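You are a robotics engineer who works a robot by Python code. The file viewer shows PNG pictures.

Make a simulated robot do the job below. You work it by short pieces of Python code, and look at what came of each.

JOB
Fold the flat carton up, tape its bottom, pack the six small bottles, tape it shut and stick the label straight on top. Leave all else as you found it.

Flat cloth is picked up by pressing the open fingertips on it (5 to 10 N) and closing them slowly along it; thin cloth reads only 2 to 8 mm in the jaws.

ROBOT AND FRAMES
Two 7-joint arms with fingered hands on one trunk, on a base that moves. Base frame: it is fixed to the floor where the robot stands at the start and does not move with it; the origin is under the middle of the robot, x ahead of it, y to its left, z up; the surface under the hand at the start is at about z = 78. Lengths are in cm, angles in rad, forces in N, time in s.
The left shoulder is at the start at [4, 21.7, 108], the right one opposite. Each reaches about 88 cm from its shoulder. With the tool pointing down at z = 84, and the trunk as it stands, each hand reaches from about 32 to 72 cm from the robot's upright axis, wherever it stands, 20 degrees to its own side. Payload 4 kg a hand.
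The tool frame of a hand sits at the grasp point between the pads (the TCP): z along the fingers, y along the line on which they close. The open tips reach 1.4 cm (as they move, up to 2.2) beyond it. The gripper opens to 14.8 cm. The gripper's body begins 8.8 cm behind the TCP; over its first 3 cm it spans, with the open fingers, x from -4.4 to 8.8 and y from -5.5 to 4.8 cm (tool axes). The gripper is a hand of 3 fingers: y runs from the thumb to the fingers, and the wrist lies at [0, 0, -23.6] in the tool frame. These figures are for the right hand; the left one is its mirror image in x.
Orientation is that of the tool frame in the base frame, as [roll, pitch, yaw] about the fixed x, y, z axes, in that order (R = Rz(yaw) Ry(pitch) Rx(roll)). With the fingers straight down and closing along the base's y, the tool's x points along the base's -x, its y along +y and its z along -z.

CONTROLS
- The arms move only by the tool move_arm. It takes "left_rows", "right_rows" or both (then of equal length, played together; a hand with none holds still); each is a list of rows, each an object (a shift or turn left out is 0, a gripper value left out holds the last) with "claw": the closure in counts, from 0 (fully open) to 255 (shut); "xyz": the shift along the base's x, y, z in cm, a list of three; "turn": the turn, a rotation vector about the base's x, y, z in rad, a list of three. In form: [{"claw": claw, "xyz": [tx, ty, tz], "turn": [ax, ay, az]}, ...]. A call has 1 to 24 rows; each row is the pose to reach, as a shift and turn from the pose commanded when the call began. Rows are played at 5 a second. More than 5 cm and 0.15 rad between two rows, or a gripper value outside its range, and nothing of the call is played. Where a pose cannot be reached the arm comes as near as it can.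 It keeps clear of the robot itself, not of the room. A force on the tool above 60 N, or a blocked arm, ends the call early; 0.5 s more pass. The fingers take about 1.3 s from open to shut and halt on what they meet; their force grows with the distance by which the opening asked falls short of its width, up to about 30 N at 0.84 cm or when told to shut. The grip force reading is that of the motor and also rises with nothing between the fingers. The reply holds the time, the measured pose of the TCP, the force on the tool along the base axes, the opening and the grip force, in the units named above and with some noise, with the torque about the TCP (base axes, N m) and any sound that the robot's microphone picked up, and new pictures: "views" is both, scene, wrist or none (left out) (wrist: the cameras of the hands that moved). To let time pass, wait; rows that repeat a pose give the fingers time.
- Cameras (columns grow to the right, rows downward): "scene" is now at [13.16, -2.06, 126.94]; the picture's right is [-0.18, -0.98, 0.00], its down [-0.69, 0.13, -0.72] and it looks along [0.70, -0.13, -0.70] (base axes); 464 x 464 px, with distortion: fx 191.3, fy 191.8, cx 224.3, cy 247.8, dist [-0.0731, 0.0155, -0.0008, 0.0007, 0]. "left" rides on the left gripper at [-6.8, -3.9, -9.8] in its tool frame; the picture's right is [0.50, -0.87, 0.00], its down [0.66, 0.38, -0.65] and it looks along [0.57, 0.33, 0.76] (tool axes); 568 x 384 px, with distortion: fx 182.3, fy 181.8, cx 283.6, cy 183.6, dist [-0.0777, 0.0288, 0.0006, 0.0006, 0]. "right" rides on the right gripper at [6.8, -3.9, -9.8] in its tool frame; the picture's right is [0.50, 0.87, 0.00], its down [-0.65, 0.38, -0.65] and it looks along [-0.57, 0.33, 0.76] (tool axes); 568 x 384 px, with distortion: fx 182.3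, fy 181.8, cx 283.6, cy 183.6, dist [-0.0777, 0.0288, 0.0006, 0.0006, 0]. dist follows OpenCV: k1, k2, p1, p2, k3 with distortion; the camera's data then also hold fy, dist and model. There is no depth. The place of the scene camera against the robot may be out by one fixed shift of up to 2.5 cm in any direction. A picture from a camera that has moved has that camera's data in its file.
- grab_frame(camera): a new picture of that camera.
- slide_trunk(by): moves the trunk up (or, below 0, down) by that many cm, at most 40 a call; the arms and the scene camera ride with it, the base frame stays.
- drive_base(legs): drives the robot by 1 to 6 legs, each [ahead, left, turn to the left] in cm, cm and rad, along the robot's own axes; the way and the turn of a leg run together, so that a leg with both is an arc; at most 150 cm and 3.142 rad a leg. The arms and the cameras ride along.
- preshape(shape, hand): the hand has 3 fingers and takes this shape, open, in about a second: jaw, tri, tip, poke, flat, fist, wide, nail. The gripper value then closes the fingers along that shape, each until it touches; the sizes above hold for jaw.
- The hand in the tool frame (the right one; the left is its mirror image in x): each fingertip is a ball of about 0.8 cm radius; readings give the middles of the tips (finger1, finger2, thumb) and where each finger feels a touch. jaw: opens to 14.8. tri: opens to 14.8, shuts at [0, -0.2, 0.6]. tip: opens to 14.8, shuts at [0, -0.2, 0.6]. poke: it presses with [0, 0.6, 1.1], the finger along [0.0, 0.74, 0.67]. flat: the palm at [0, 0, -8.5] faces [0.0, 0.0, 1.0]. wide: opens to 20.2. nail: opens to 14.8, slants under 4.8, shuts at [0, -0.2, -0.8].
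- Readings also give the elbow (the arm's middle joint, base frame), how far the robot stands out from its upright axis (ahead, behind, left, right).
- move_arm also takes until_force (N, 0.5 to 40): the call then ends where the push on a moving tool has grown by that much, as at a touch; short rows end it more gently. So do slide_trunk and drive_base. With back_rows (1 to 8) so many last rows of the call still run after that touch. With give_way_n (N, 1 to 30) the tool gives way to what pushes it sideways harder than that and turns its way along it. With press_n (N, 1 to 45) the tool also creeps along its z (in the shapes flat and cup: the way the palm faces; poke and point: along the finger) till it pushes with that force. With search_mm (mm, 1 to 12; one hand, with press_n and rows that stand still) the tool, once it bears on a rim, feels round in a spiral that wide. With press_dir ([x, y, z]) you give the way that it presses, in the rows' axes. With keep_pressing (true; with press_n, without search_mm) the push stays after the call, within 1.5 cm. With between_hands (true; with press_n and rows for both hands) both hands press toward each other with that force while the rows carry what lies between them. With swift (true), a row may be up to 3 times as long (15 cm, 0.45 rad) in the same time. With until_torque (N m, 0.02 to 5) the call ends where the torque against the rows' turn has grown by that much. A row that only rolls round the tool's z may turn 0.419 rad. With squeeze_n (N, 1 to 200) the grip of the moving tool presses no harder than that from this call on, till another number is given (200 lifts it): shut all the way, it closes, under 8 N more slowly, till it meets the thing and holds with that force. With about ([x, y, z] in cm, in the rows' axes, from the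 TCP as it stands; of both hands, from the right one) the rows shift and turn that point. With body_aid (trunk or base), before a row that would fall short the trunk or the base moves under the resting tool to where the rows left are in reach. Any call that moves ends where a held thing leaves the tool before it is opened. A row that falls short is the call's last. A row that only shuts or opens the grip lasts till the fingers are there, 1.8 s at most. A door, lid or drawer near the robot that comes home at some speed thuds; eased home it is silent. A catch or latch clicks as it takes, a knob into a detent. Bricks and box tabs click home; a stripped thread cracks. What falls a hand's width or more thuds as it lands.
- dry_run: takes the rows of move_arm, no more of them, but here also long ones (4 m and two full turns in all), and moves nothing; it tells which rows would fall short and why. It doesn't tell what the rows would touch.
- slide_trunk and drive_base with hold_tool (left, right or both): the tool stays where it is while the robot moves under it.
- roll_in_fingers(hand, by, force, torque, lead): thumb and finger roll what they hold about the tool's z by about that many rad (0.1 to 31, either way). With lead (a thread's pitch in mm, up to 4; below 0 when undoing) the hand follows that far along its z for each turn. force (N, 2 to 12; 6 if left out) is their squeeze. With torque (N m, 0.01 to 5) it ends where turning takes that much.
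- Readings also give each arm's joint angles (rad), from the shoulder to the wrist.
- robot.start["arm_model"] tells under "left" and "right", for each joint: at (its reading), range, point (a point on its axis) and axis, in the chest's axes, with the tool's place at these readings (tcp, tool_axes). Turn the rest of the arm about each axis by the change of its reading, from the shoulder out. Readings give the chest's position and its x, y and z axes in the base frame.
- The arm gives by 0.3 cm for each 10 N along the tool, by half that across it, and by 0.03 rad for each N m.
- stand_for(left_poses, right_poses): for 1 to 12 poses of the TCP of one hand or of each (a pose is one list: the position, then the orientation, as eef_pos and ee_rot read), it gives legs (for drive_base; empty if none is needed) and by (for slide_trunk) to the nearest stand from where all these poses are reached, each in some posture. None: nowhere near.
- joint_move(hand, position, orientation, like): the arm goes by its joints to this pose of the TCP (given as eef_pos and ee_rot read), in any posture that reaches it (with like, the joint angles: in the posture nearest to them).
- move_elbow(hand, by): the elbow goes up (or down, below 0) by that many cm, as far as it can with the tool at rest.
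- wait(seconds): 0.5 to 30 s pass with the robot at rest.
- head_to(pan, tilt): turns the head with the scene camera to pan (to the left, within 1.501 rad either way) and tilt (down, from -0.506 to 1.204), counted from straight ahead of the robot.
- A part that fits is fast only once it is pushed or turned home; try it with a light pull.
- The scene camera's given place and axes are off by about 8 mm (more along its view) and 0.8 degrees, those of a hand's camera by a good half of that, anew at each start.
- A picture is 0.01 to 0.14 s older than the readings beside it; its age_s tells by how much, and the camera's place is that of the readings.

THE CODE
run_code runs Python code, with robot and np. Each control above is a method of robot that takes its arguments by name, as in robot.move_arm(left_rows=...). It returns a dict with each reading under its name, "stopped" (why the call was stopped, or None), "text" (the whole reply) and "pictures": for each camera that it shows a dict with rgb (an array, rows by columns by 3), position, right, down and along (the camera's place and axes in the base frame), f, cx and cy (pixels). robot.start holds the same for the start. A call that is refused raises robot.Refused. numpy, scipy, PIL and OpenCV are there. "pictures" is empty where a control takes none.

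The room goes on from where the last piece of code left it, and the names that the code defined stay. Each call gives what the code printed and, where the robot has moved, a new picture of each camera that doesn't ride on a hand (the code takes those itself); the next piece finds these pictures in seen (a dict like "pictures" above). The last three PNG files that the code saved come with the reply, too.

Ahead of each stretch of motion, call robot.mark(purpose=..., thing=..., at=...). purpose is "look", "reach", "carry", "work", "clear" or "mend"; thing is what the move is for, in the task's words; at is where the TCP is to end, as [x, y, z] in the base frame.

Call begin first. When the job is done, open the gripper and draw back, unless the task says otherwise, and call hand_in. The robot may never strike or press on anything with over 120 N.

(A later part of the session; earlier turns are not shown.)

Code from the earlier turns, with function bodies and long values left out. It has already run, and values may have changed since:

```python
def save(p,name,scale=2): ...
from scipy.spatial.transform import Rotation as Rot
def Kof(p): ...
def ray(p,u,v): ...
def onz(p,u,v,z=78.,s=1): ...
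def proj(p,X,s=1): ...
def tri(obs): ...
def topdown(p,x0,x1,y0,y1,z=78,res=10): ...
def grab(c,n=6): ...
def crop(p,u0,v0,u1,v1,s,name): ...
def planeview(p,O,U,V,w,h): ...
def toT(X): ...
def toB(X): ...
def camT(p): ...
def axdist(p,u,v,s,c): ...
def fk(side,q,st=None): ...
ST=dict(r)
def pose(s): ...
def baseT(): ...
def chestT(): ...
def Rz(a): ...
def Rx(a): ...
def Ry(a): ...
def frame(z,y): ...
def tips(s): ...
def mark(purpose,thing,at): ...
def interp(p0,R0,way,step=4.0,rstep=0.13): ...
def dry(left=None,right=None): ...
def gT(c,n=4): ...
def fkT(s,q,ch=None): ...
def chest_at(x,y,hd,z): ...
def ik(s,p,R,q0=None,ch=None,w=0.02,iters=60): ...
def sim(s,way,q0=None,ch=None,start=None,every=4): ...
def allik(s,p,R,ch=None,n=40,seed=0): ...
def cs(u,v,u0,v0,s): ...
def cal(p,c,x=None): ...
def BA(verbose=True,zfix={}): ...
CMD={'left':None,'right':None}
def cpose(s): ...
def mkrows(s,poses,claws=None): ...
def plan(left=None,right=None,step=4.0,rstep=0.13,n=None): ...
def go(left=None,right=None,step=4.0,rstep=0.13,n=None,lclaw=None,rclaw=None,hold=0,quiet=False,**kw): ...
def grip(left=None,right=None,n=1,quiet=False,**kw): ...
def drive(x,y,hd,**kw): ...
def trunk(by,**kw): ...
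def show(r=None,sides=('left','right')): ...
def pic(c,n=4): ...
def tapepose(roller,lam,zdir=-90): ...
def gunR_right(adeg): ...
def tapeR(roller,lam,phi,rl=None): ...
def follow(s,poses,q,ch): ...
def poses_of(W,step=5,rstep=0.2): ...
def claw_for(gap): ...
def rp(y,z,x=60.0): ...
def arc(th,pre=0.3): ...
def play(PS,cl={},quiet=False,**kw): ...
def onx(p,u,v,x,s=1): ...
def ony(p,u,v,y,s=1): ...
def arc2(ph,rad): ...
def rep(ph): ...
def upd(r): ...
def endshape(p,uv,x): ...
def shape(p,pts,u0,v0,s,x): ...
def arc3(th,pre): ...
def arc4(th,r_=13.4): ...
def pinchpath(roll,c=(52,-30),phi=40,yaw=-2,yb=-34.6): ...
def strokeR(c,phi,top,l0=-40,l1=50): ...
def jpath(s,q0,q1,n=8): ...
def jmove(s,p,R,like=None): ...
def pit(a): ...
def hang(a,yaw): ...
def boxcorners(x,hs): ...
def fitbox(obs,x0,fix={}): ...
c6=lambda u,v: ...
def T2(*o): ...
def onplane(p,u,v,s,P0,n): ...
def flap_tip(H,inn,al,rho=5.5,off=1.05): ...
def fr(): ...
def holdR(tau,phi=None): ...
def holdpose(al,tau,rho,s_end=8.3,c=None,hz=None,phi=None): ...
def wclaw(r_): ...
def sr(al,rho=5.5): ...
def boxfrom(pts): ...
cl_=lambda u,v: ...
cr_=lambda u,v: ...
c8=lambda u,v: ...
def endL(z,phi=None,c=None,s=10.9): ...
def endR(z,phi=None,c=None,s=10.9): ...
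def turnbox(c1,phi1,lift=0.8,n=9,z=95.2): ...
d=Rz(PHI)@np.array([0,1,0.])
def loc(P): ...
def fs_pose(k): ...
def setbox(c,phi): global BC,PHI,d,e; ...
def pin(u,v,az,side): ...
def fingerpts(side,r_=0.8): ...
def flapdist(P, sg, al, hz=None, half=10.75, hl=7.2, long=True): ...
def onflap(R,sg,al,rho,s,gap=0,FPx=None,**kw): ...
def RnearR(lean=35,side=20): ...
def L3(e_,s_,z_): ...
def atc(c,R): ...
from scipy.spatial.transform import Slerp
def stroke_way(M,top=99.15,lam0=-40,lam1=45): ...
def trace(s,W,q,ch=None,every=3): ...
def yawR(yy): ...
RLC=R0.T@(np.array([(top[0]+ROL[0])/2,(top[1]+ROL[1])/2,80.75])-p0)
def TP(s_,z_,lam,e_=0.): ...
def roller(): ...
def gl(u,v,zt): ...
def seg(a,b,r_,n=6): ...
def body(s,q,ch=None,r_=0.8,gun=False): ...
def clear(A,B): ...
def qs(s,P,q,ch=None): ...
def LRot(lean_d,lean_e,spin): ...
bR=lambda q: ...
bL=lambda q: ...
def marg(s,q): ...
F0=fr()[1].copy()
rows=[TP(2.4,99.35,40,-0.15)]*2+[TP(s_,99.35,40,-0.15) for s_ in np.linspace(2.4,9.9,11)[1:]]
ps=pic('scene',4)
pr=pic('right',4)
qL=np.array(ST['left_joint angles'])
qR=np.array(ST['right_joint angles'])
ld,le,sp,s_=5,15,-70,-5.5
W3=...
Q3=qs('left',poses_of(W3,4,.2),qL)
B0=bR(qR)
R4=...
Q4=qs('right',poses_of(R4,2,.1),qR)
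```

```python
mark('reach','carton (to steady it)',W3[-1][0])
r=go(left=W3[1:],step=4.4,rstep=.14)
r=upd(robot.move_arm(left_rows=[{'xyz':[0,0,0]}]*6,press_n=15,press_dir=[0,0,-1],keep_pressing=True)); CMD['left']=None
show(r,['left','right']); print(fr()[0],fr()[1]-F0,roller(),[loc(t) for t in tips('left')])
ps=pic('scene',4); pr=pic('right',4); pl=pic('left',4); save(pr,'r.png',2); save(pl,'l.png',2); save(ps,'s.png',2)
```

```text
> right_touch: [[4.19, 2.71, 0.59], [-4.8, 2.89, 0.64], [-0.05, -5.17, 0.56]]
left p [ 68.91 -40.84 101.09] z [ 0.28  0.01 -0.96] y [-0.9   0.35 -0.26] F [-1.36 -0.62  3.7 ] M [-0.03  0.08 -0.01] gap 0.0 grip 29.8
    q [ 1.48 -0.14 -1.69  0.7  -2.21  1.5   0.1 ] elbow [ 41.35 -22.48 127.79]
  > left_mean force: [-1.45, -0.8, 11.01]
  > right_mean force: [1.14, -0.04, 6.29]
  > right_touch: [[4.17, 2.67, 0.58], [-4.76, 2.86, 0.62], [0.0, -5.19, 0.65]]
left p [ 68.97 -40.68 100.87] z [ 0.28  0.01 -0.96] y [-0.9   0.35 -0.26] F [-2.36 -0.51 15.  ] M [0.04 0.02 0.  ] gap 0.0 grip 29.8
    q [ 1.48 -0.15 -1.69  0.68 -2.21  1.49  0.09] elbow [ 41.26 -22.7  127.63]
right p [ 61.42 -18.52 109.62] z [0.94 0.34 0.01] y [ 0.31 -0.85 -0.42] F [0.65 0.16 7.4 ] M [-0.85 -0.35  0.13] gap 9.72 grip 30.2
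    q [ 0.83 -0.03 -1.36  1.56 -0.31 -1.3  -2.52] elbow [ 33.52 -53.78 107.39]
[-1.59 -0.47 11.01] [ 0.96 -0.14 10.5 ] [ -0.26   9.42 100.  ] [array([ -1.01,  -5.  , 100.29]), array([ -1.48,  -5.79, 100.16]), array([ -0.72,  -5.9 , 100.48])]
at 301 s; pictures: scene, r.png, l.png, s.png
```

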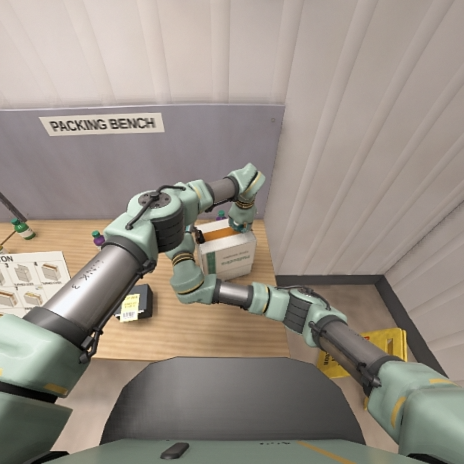

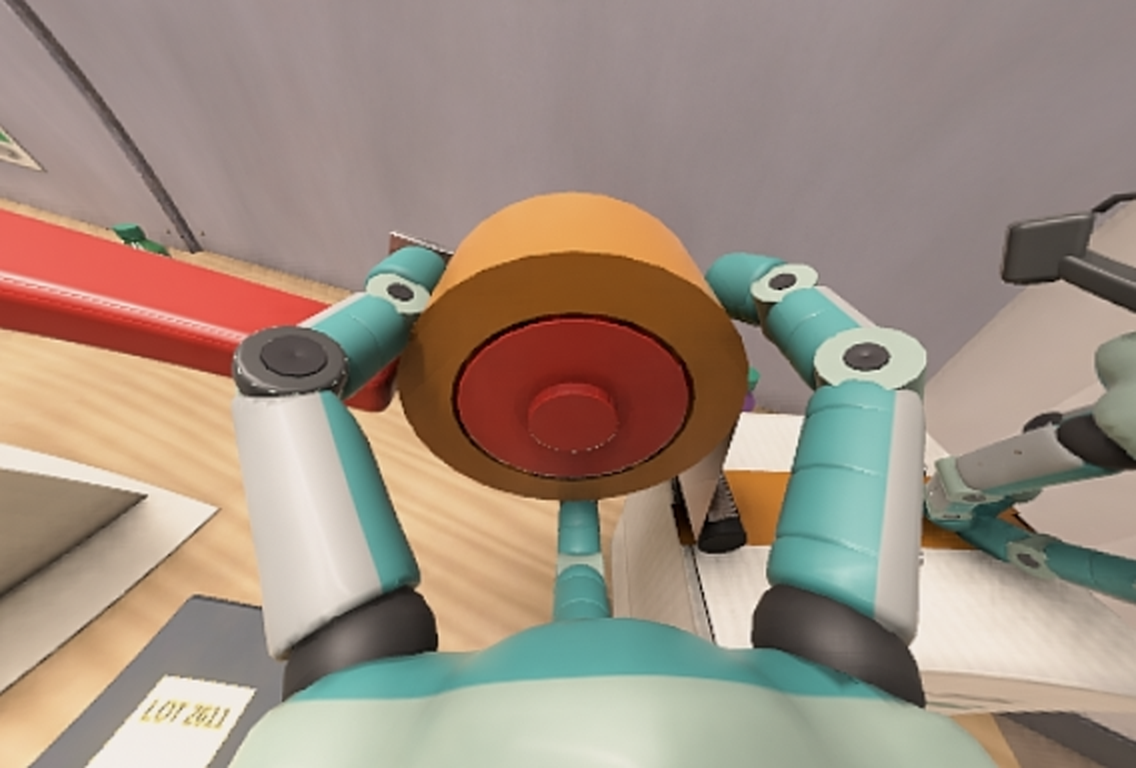

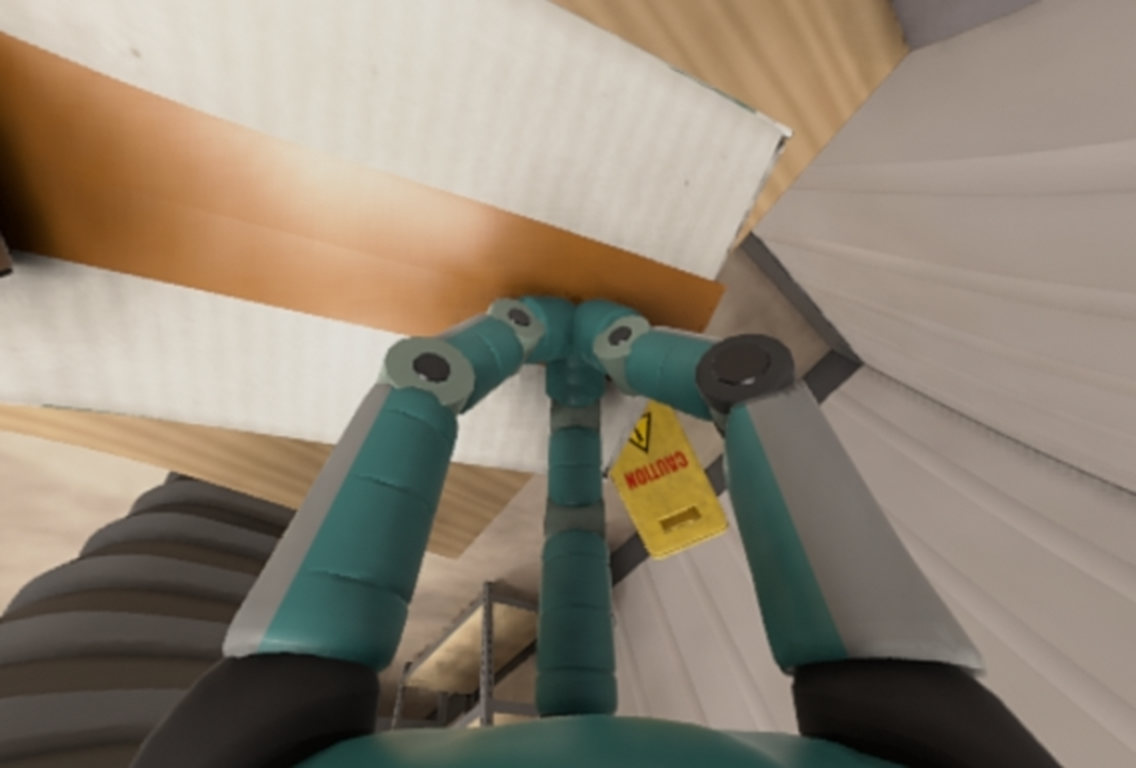

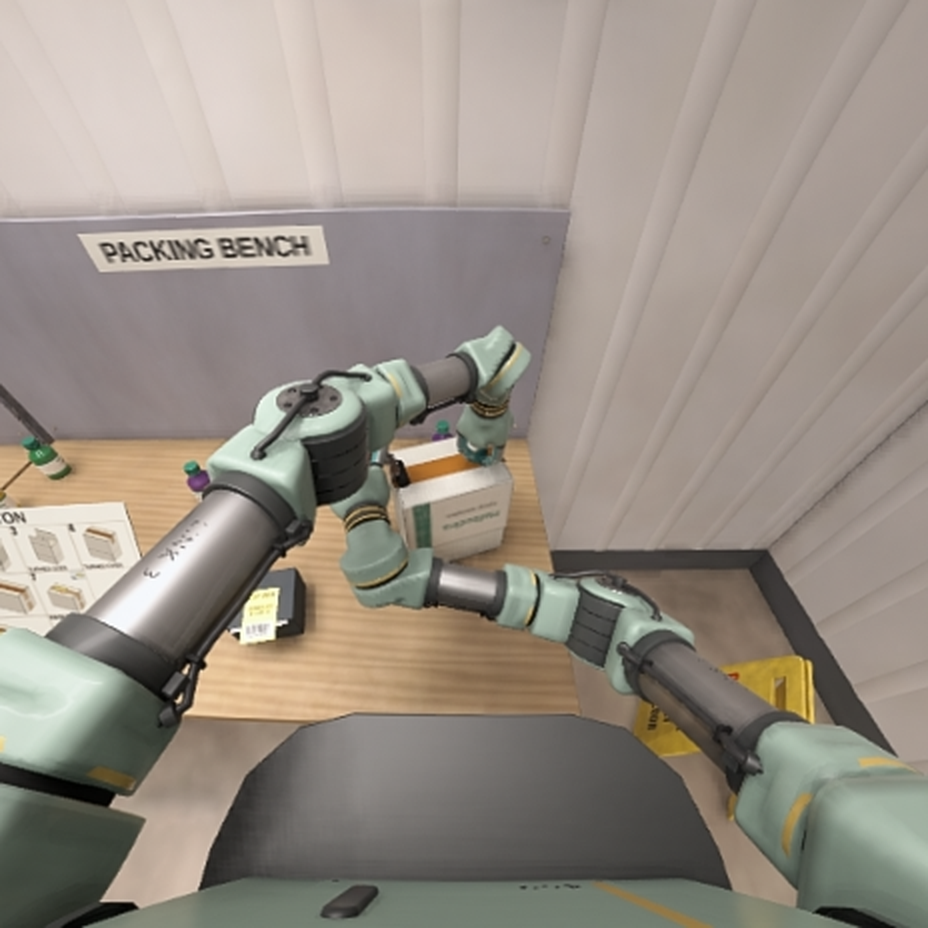

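```python
print(loc(onz(pl,791,133,98.9,2)),loc(onz(pl,609,471,98.9,2)),loc(onz(pl,724,284,99.2,2)))
for uv,z in (((712,642),99.1),((697,555),99.1),((703,642),98.7),((684,560),98.7)): print(loc(onz(pr,*uv,z,2)))
print(loc(cpose('right')[0]+cpose('right')[1]@RLC))
```

```text
[  7.48 -10.81  98.9 ] [ -7.62 -10.15  98.9 ] [  2.22 -10.89  99.2 ]
[-6.57 10.94 99.1 ]
[-2.68 10.61 99.1 ]
[-6.48 11.2  98.7 ]
[-2.78 11.22 98.7 ]
[-0.15  9.9  99.35]
at 301 s; pictures: none, as the robot has not moved
```

```python
pts=[(10.6,99.4,41),(11.2,99.4,42),(11.65,99.2,42),(11.9,98.8,41),(11.95,98.2,39),(11.9,97.6,37)]
rows=[TP(s_,z_,l,-0.15) for s_,z_,l in pts]
mark('work','tape on the bottom of the carton',TP(11.9,93,20)[0])
r=play({'right':rows+[rows[-1]]*2}); F=fr()[1]-F0; print(fr()[0],F,F@d,roller())
```

```text
> left_mean force: [-0.39, 0.41, 14.95]
  > right_mean force: [-0.09, 0.43, -4.2]
  > right_touch: [[4.05, 2.94, 0.59], [-4.97, 2.95, 0.56], [0.01, -5.07, 0.6]]
right p [ 60.95 -16.76 107.92] z [0.94 0.34 0.  ] y [ 0.3  -0.81 -0.5 ] F [-0.91  1.94 -4.7 ] M [0.04 0.06 0.  ] gap 9.61 grip 30.3
    q [ 0.79 -0.07 -1.36  1.5  -0.38 -1.27 -2.43] elbow [ 32.28 -52.31 105.86]
[-0.29  0.48 14.95] [-0.14  0.58  0.01] 0.5953343712944239 [-0.16 12.11 97.59]
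at 304 s; pictures: scene
```

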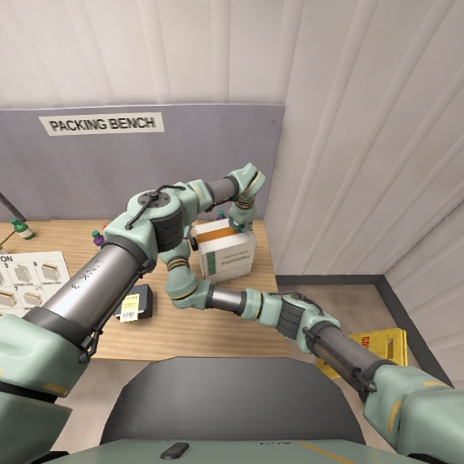

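```python
rows=[TP(11.6,97.8,37,-0.15),TP(11.3,97.9,37,-0.15)]
r=play({'right':rows+[rows[-1]]*3}); F=fr()[1]-F0; print(fr()[0],F,F@d,roller())
pr=pic('right',4); crop(pr,280,200,440,360,6,'c.png')
```

```text
> left_mean force: [0.83, -1.35, 14.59]
  > right_mean force: [-2.94, 4.56, -4.25]
  > right_touch: [[4.03, 2.74, 0.63], [-5.06, 2.97, 0.54], [-0.1, -5.07, 0.57]]
  > heard: rip
right p [ 61.11 -17.29 108.31] z [ 0.94  0.34 -0.  ] y [ 0.29 -0.81 -0.52] F [-1.76  5.5  -3.6 ] M [ 0.52  0.17 -0.03] gap 9.64 grip 30.4
    q [ 0.79 -0.06 -1.35  1.52 -0.37 -1.26 -2.43] elbow [ 32.26 -52.83 106.04]
[ 0.52 -1.5  14.59] [-2.04  5.23 -0.04] 5.609282392073873 [-0.24 11.74 97.85]
at 306 s; pictures: scene, c.png
```

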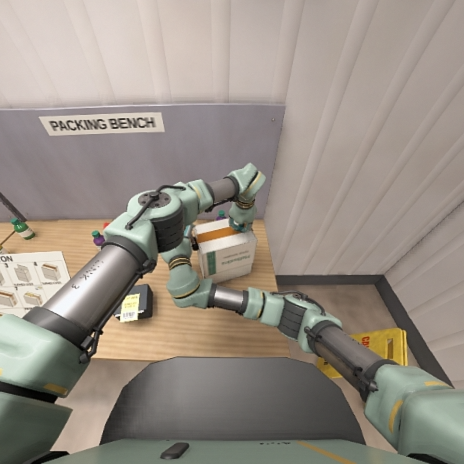

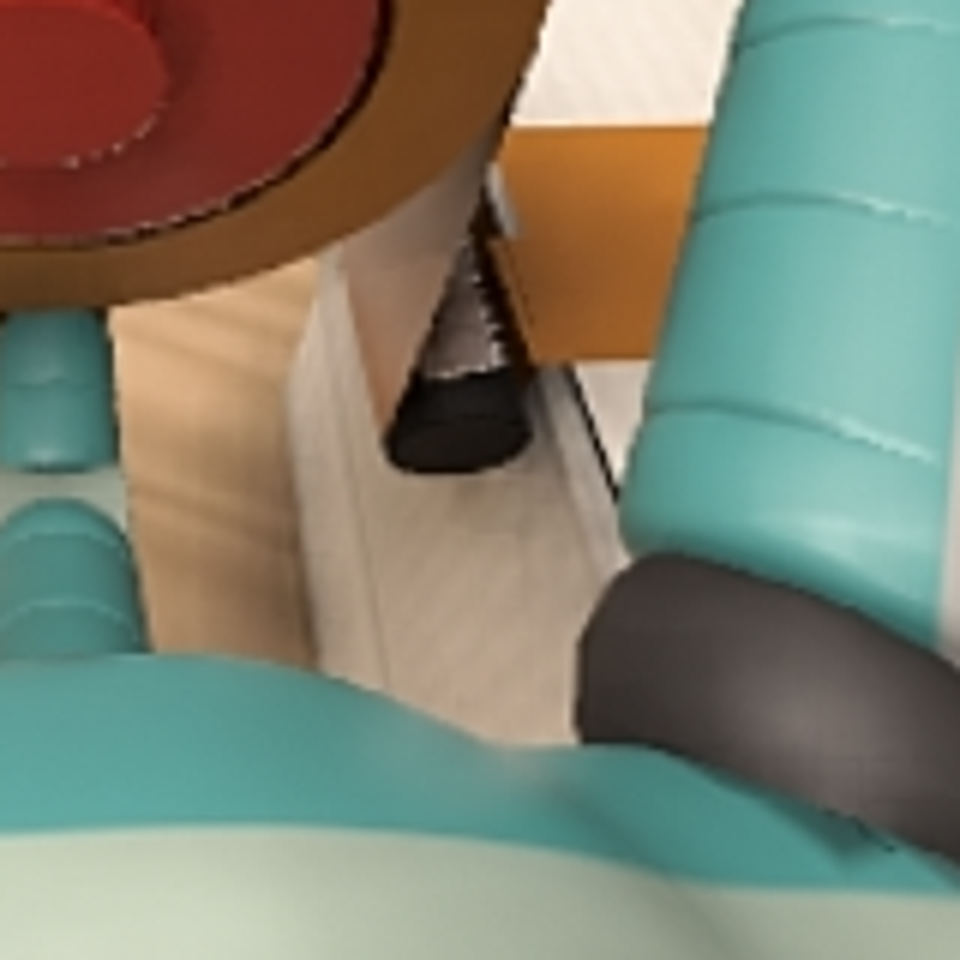

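```python
rows=[TP(11.2,z_,l,-0.15) for z_,l in zip(np.linspace(97.9,93.2,8)[1:],np.linspace(37,24,8)[1:])]
r=play({'right':rows+[rows[-1]]*2}); F=fr()[1]-F0; print(fr()[0],F,F@d,roller())
pr=pic('right',4); crop(pr,280,200,440,360,6,'c.png')
```

```text
> left_mean force: [0.5, -1.36, 14.76]
  > right_mean force: [-2.88, 5.8, -3.23]
  > right_touch: [[4.06, 2.73, 0.62], [-5.03, 3.0, 0.55], [-0.15, -5.17, 0.61]]
  > heard: rip
right p [ 61.94 -19.66 105.14] z [ 0.94  0.34 -0.  ] y [ 0.24 -0.67 -0.7 ] F [-2.45  6.58 -3.5 ] M [ 0.6   0.22 -0.09] gap 9.65 grip 30.7
    q [ 0.72 -0.01 -1.31  1.48 -0.48 -1.15 -2.19] elbow [ 30.66 -54.29 104.36]
[ 0.2  -1.44 14.76] [-1.72  6.43  0.98] 6.624946122918034 [-0.28 11.82 93.27]
at 309 s; pictures: scene, c.png
```

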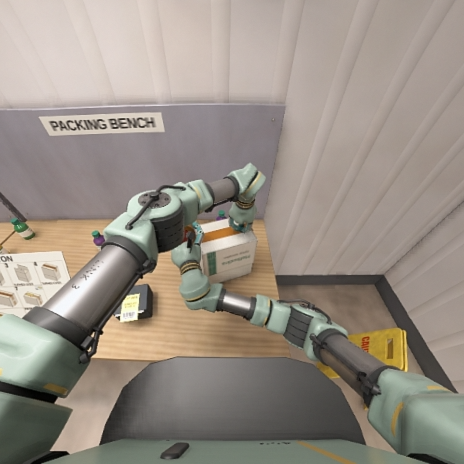

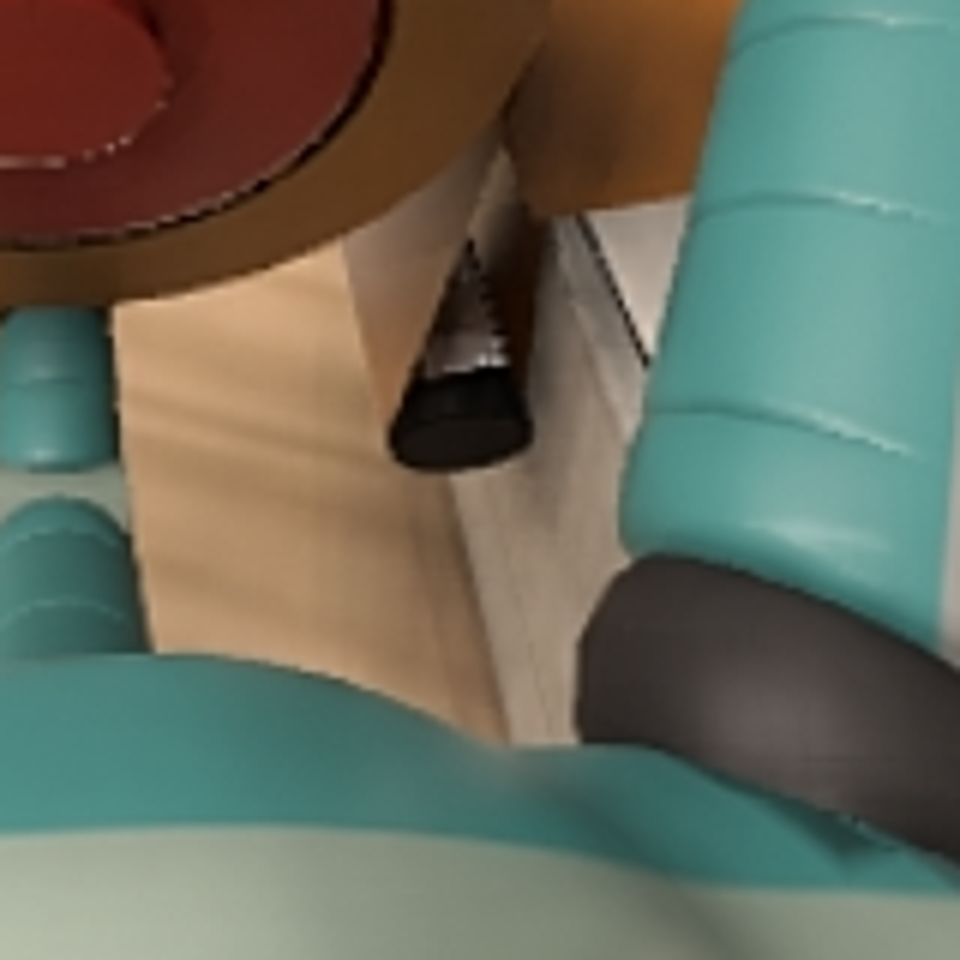

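```python
rows=[TP(11.2,93.2,l,-0.15) for l in (20,16,12,8,5,2)]
r=play({'right':rows+[rows[-1]]*2}); F=fr()[1]-F0; print(fr()[0],F,F@d,roller())
pr=pic('right',4); crop(pr,280,200,440,360,6,'c.png')
```

```text
> left_mean force: [2.94, -3.92, 14.48]
  > right_mean force: [-8.06, 9.87, 0.2]
  > right_touch: [[4.0, 2.73, 0.61], [-5.01, 2.95, 0.48], [-0.05, -5.27, 0.58]]
  > heard: snap
right p [ 63.45 -23.81 106.31] z [ 0.94  0.34 -0.  ] y [ 0.13 -0.37 -0.92] F [-5.68 11.48  0.7 ] M [ 0.7   0.48 -0.32] gap 9.64 grip 30.2
    q [ 0.67  0.07 -1.16  1.58 -0.47 -1.04 -1.97] elbow [ 29.44 -57.19 103.29]
[ 2.03 -4.46 14.48] [-5.91 11.51  4.41] 12.834340596510046 [-0.25 12.27 93.5 ]
at 311 s; pictures: scene, c.png
```

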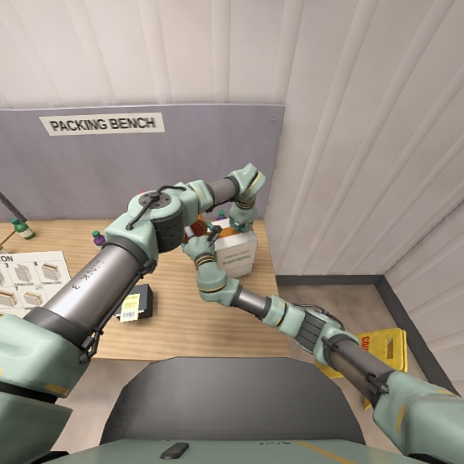

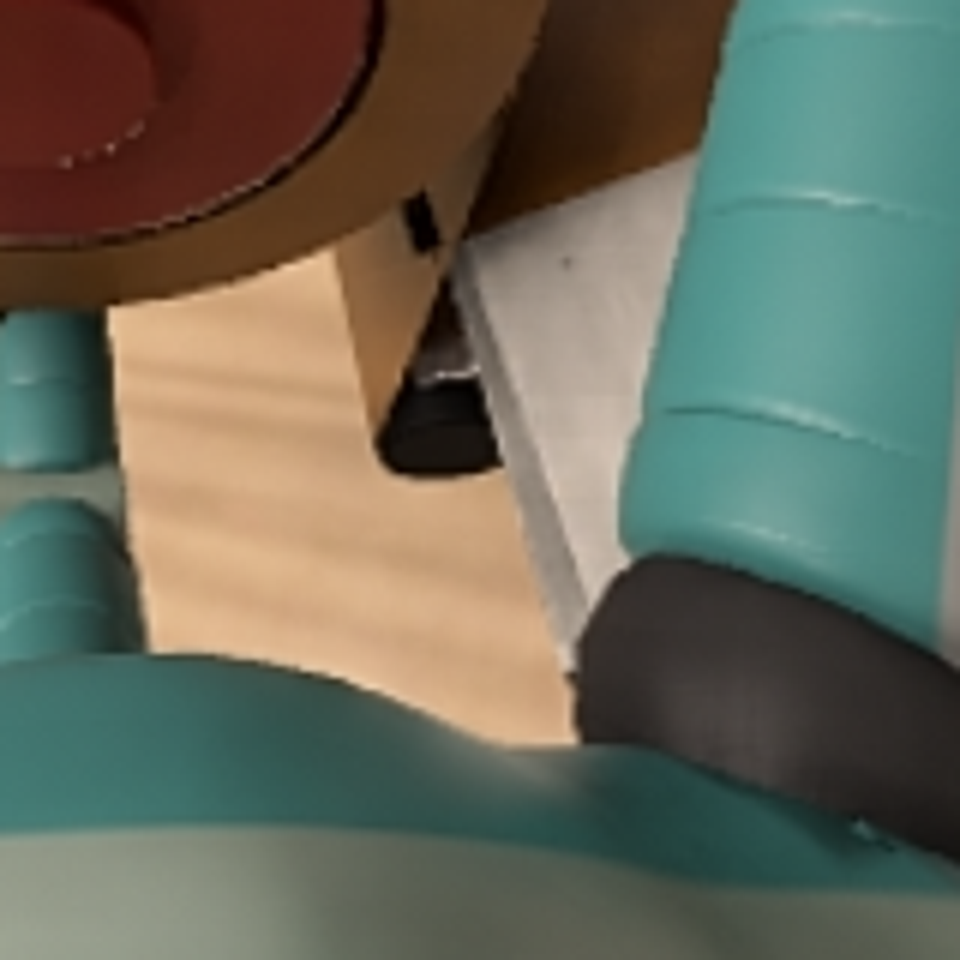

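```python
def gunpose(c,yaw_y,z=81.2): return np.array([c[0],c[1],z]),yawR(yaw_y)
PK=(37.5,-48.5); PY=-101
Rb=[TP(14,93.5,14,-0.2),TP(15.5,95,35,-1.5)]
Rs=Rb[-1][1]; slp=Slerp([0,1],Rot.from_matrix([Rs,yawR(PY)]))
WR=Rb+[(np.array([52,-19,106.]),slp(0.25).as_matrix()),(np.array([44,-34,103.]),slp(0.62).as_matrix()),(np.array([38.5,-46,95.]),slp(0.92).as_matrix()),gunpose(PK,PY,87),gunpose(PK,PY,81.6)]
WL=[(L3(-3.5,-5.5,107),LRot(ld,le,sp)),(L3(-7.5,-2.5,117),LRot(ld+12,le,sp*.8)),(L3(-11,9,126),LRot(45,le,sp*0.5)),(L3(-9,24,124),LRot(54,18,-22))]
qL=np.array(ST['left_joint angles']); qR=np.array(ST['right_joint angles'])
QR=qs('right',poses_of([pose('right')]+WR,4,.15),qR); QL=qs('left',poses_of([pose('left')]+WL,4,.15),qL)
print(len(QR),len(QL),min(marg('right',q) for q in QR),QR[-1].round(2))
for i,q in enumerate(QR): print(i,fkT('right',q)[0].round(0),[clear(bL(ql),bR(q))[0].item() for ql in QL[::2]])
r=dry(right=WR)
```

```text
right ik err 2.4 [-23.79   7.92 101.85]
right ik err 4.4 [-26.11   5.56  99.85]
right ik err 6.2 [-28.43   3.21  97.84]
right ik err 8.0 [-30.75   0.86  95.84]
right ik err 8.6 [-32.2   -0.66  92.87]
right ik err 5.3 [-33.02  -1.58  89.21]
right ik err 4.3 [-33.52  -2.13  85.46]
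20 14 0.06 [ 0.12  0.02 -0.32  1.94  1.29 -2.79 -2.94]
0 [ 63. -24. 106.] [3.9, 5.3, 4.2, 3.8, 5.9, 5.5, 6.3]
1 [ 62. -21. 106.] [4.3, 7.9, 7.0, 5.2, 5.8, 7.1, 5.8]
2 [ 61. -19. 106.] [5.1, 9.9, 10.2, 7.6, 6.7, 6.4, 6.9]
3 [ 60. -17. 106.] [6.0, 9.9, 12.6, 10.4, 8.2, 6.7, 5.9]
4 [ 59. -15. 106.] [5.9, 9.1, 12.8, 13.3, 10.5, 7.6, 5.5]
5 [ 57. -16. 106.] [4.2, 7.5, 11.3, 13.0, 9.9, 6.7, 4.8]
6 [ 54. -17. 106.] [2.1, 5.7, 10.1, 11.9, 8.5, 5.4, 4.3]
7 [ 52. -19. 106.] [0.4, 4.4, 9.4, 11.2, 7.4, 4.6, 4.3]
8 [ 50. -22. 105.] [0.0, 4.9, 9.7, 9.7, 6.6, 4.8, 5.9]
9 [ 48. -26. 105.] [0.3, 5.6, 10.3, 8.8, 6.3, 5.8, 7.9]
10 [ 47. -29. 104.] [0.6, 6.3, 10.6, 8.3, 6.7, 7.2, 10.0]
11 [ 45. -33. 103.] [1.9, 7.4, 9.8, 8.5, 7.8, 8.9, 12.3]
12 [ 44. -34. 100.] [4.7, 10.4, 10.8, 10.0, 9.9, 11.3, 14.7]
13 [ 43. -35.  97.] [7.5, 12.2, 12.5, 11.9, 12.3, 14.2, 17.4]
14 [ 42. -37.  94.] [8.6, 13.7, 14.4, 14.1, 15.2, 17.4, 20.4]
15 [ 40. -38.  91.] [10.0, 15.5, 16.2, 16.7, 18.5, 20.3, 22.9]
16 [ 39. -40.  88.] [11.3, 16.5, 18.0, 18.9, 19.5, 20.6, 23.3]
17 [ 39. -45.  85.] [17.0, 18.0, 20.4, 20.9, 22.7, 25.3, 28.8]
18 [ 38. -45.  83.] [17.7, 19.6, 20.0, 21.0, 23.0, 25.6, 29.1]
19 [ 37. -49.  82.] [18.6, 19.7, 20.0, 21.8, 24.3, 27.5, 29.3]
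every row is in reach
right fingertips at the last pose, as now bent (base frame): [[51.4, -42.3, 81.2], [41.6, -42.8, 81.2], [46.9, -33.8, 81.1]]
at 311 s; pictures: scene
```

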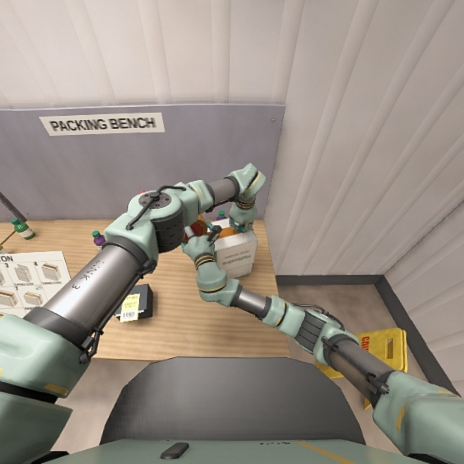

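```python
mark('clear','tape gun',Rb[-1][0])
r=go(right=Rb,step=1.5,rstep=.12,hold=2); F=fr()[1]-F0; print(fr()[0],F,roller())
pr=pic('right',4); save(pr,'r.png',2)
```

```text
> left_mean force: [0.03, -0.63, 15.11]
  > right_mean force: [-0.41, 0.79, -4.34]
  > right_touch: [[4.35, 2.65, 0.64], [-4.57, 3.24, 0.56], [0.05, -5.21, 0.59]]
right p [ 58.68 -14.36 105.67] z [ 0.94  0.34 -0.  ] y [ 0.29 -0.8  -0.53] F [-0.05  0.22 -3.9 ] M [-0.05 -0.02  0.02] gap 9.75 grip 30.2
    q [ 0.73 -0.14 -1.38  1.43 -0.46 -1.27 -2.37] elbow [ 30.32 -49.72 104.66]
[-0.11 -0.62 15.11] [-0.37  1.   -0.13] [-1.53 15.48 95.1 ]
at 313 s; pictures: scene, r.png
```

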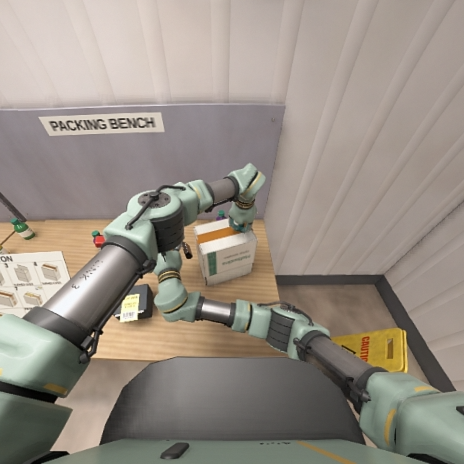

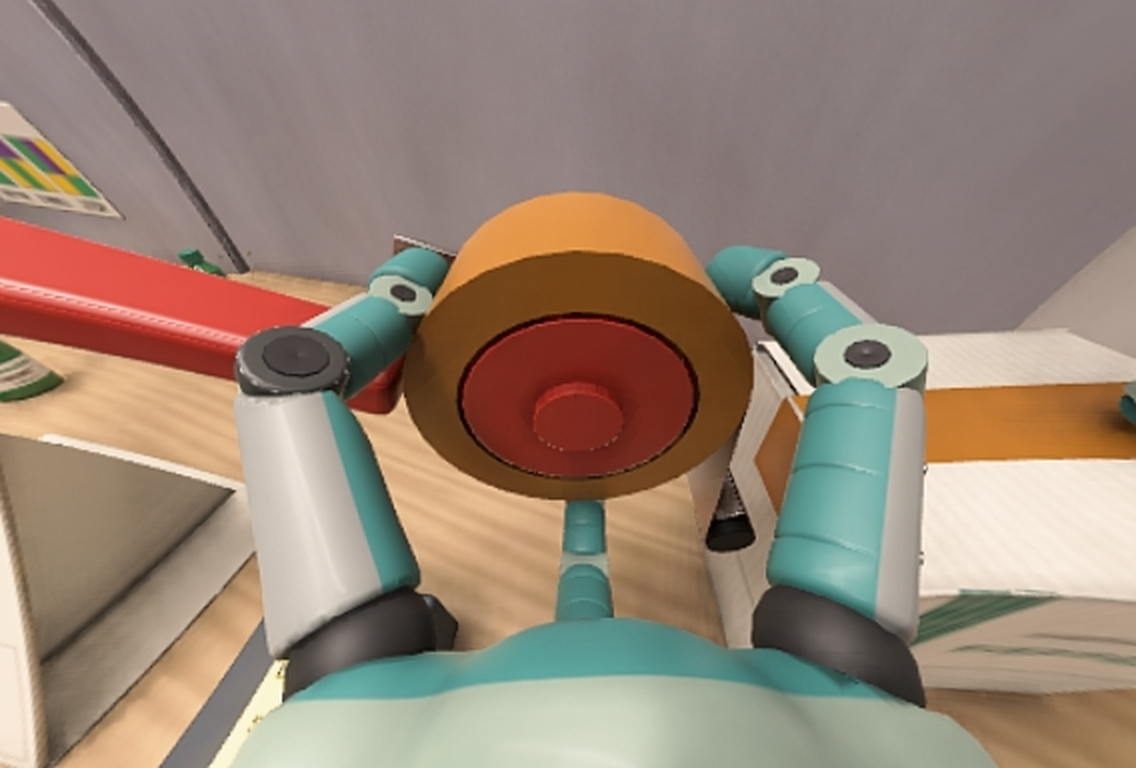

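```python
CMD['left']=None
PL,NL=plan(WL[:3]+[(L3(-9,21,123),LRot(54,22,-22))],None,4.2,.13); PR,NR=plan(None,WR[2:-1],4.2,.13)
PL=PL['left']; PR=[cpose('right')]*5+PR['right']; N=max(len(PL),len(PR)); PL+= [PL[-1]]*(N-len(PL)); PR+=[PR[-1]]*(N-len(PR)); print(NL,NR,N)
mark('carry','tape gun',WR[-1][0])
r=play({'left':PL,'right':PR})
ps=pic('scene',4); pr=pic('right',4); pl=pic('left',4); save(pr,'r.png',2); save(pl,'l.png',2); save(ps,'s.png',2)
```

```text
12 14 19
left off target by [-0.14  0.18 -0.88]
  > right_touch: [[4.13, 2.89, 0.58], [-4.89, 3.08, 0.6], [0.01, -5.1, 0.6]]
left p [ 52.49 -18.2  122.12] z [ 0.48 -0.69 -0.54] y [-0.88 -0.4  -0.26] F [ 0.29 -0.06 -0.2 ] M [0.01 0.04 0.  ] gap 0.0 grip 29.9
    q [ 1.11  1.1  -0.83  2.13 -1.87  1.13  0.93] elbow [ 23.47  17.16 124.7 ]
right p [ 37.46 -48.72  87.07] z [ 0.01 -0.   -1.  ] y [-0.2  -0.98  0.  ] F [-0.63 -0.99 -4.  ] M [-0.02 -0.05 -0.01] gap 9.74 grip 29.8
    q [ 0.86  0.6  -1.4   2.09  1.61 -2.01 -2.42] elbow [ 30.28 -75.88 110.66]
at 318 s; pictures: scene, r.png, l.png, s.png
```

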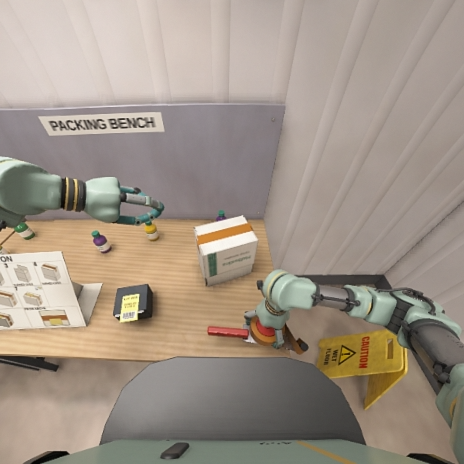

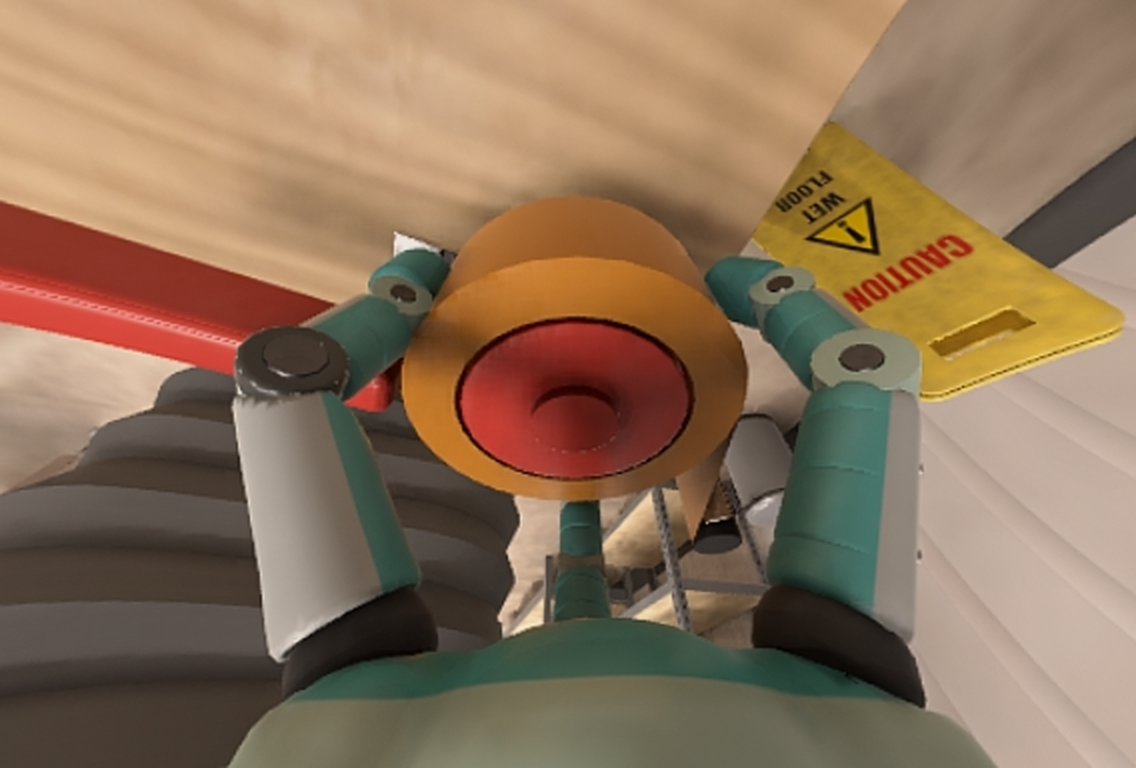

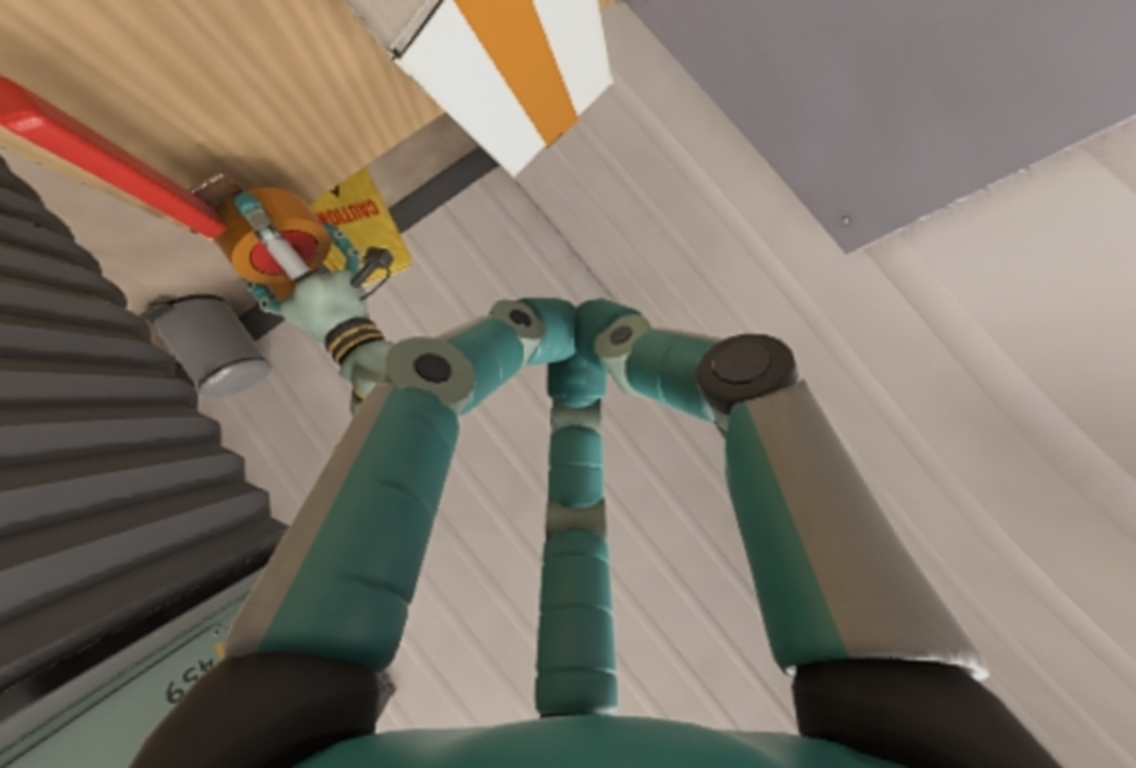

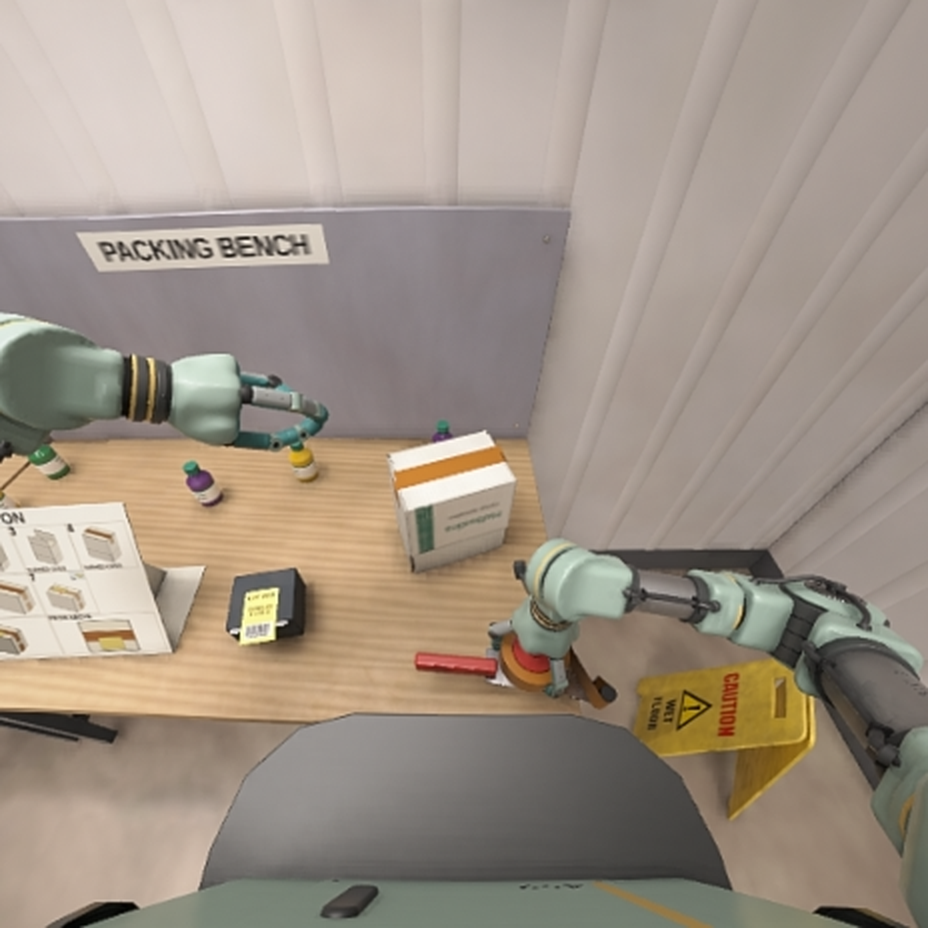

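```python
CMD['left']=None
r=go(right=[gunpose(PK,PY,82.2)],step=2.5,quiet=True)
r=go(right=[gunpose(PK,PY,80.9)],step=0.4,until_force=4)
print(pose('right')[0])
cs4=[onz(ps,*uv,99.1,2) for uv in ((405,501),(388,454),(516,478),(486,432))]; print([loc(c) for c in cs4])
print([loc(T2((ps,*a,2),(pl,*b,2))) for a,b in (((405,501),(395,59)),((516,478),(515,177)),((486,432),(612,82)))])
```

```text
STOPPED: stopped in row 4 (right hand): the force on the tool changed by as much as was asked; the commanded pose now lies on the row's line, as far along as the tool got
  > right_touch: [[4.12, 2.79, 0.62], [-4.9, 2.97, 0.65], [-0.01, -5.07, 0.67]]
  > stopped in row 4 (right hand): the force on the tool changed by as much as was asked; the commanded pose now lies on the row's line, as far along as the tool got
right p [ 37.58 -48.65  81.22] z [ 0. -0. -1.] y [-0.2  -0.98  0.  ] F [ 0.33  1.05 -3.1 ] M [0.03 0.03 0.  ] gap 9.75 grip 29.8
    q [ 0.74  0.57 -1.38  1.95  1.42 -1.89 -2.59] elbow [ 28.19 -75.05 107.58]
[ 37.58 -48.65  81.22]
[array([-6.21, 10.37, 99.1 ]), array([ 6.64, 10.34, 99.1 ]), array([ -7.6 , -10.57,  99.1 ]), array([  6.49, -10.55,  99.1 ])]
[ 57.3  -27.32  99.99] [0.7 0.7]
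[ 64.58 -47.53  99.07] [0.14 0.14]
[ 78.88 -42.84  98.58] [0.17 0.17]
[array([-7.68, 11.01, 99.99]), array([ -7.73, -10.47,  99.07]), array([  7.31, -10.96,  98.58])]
at 321 s; pictures: scene
```

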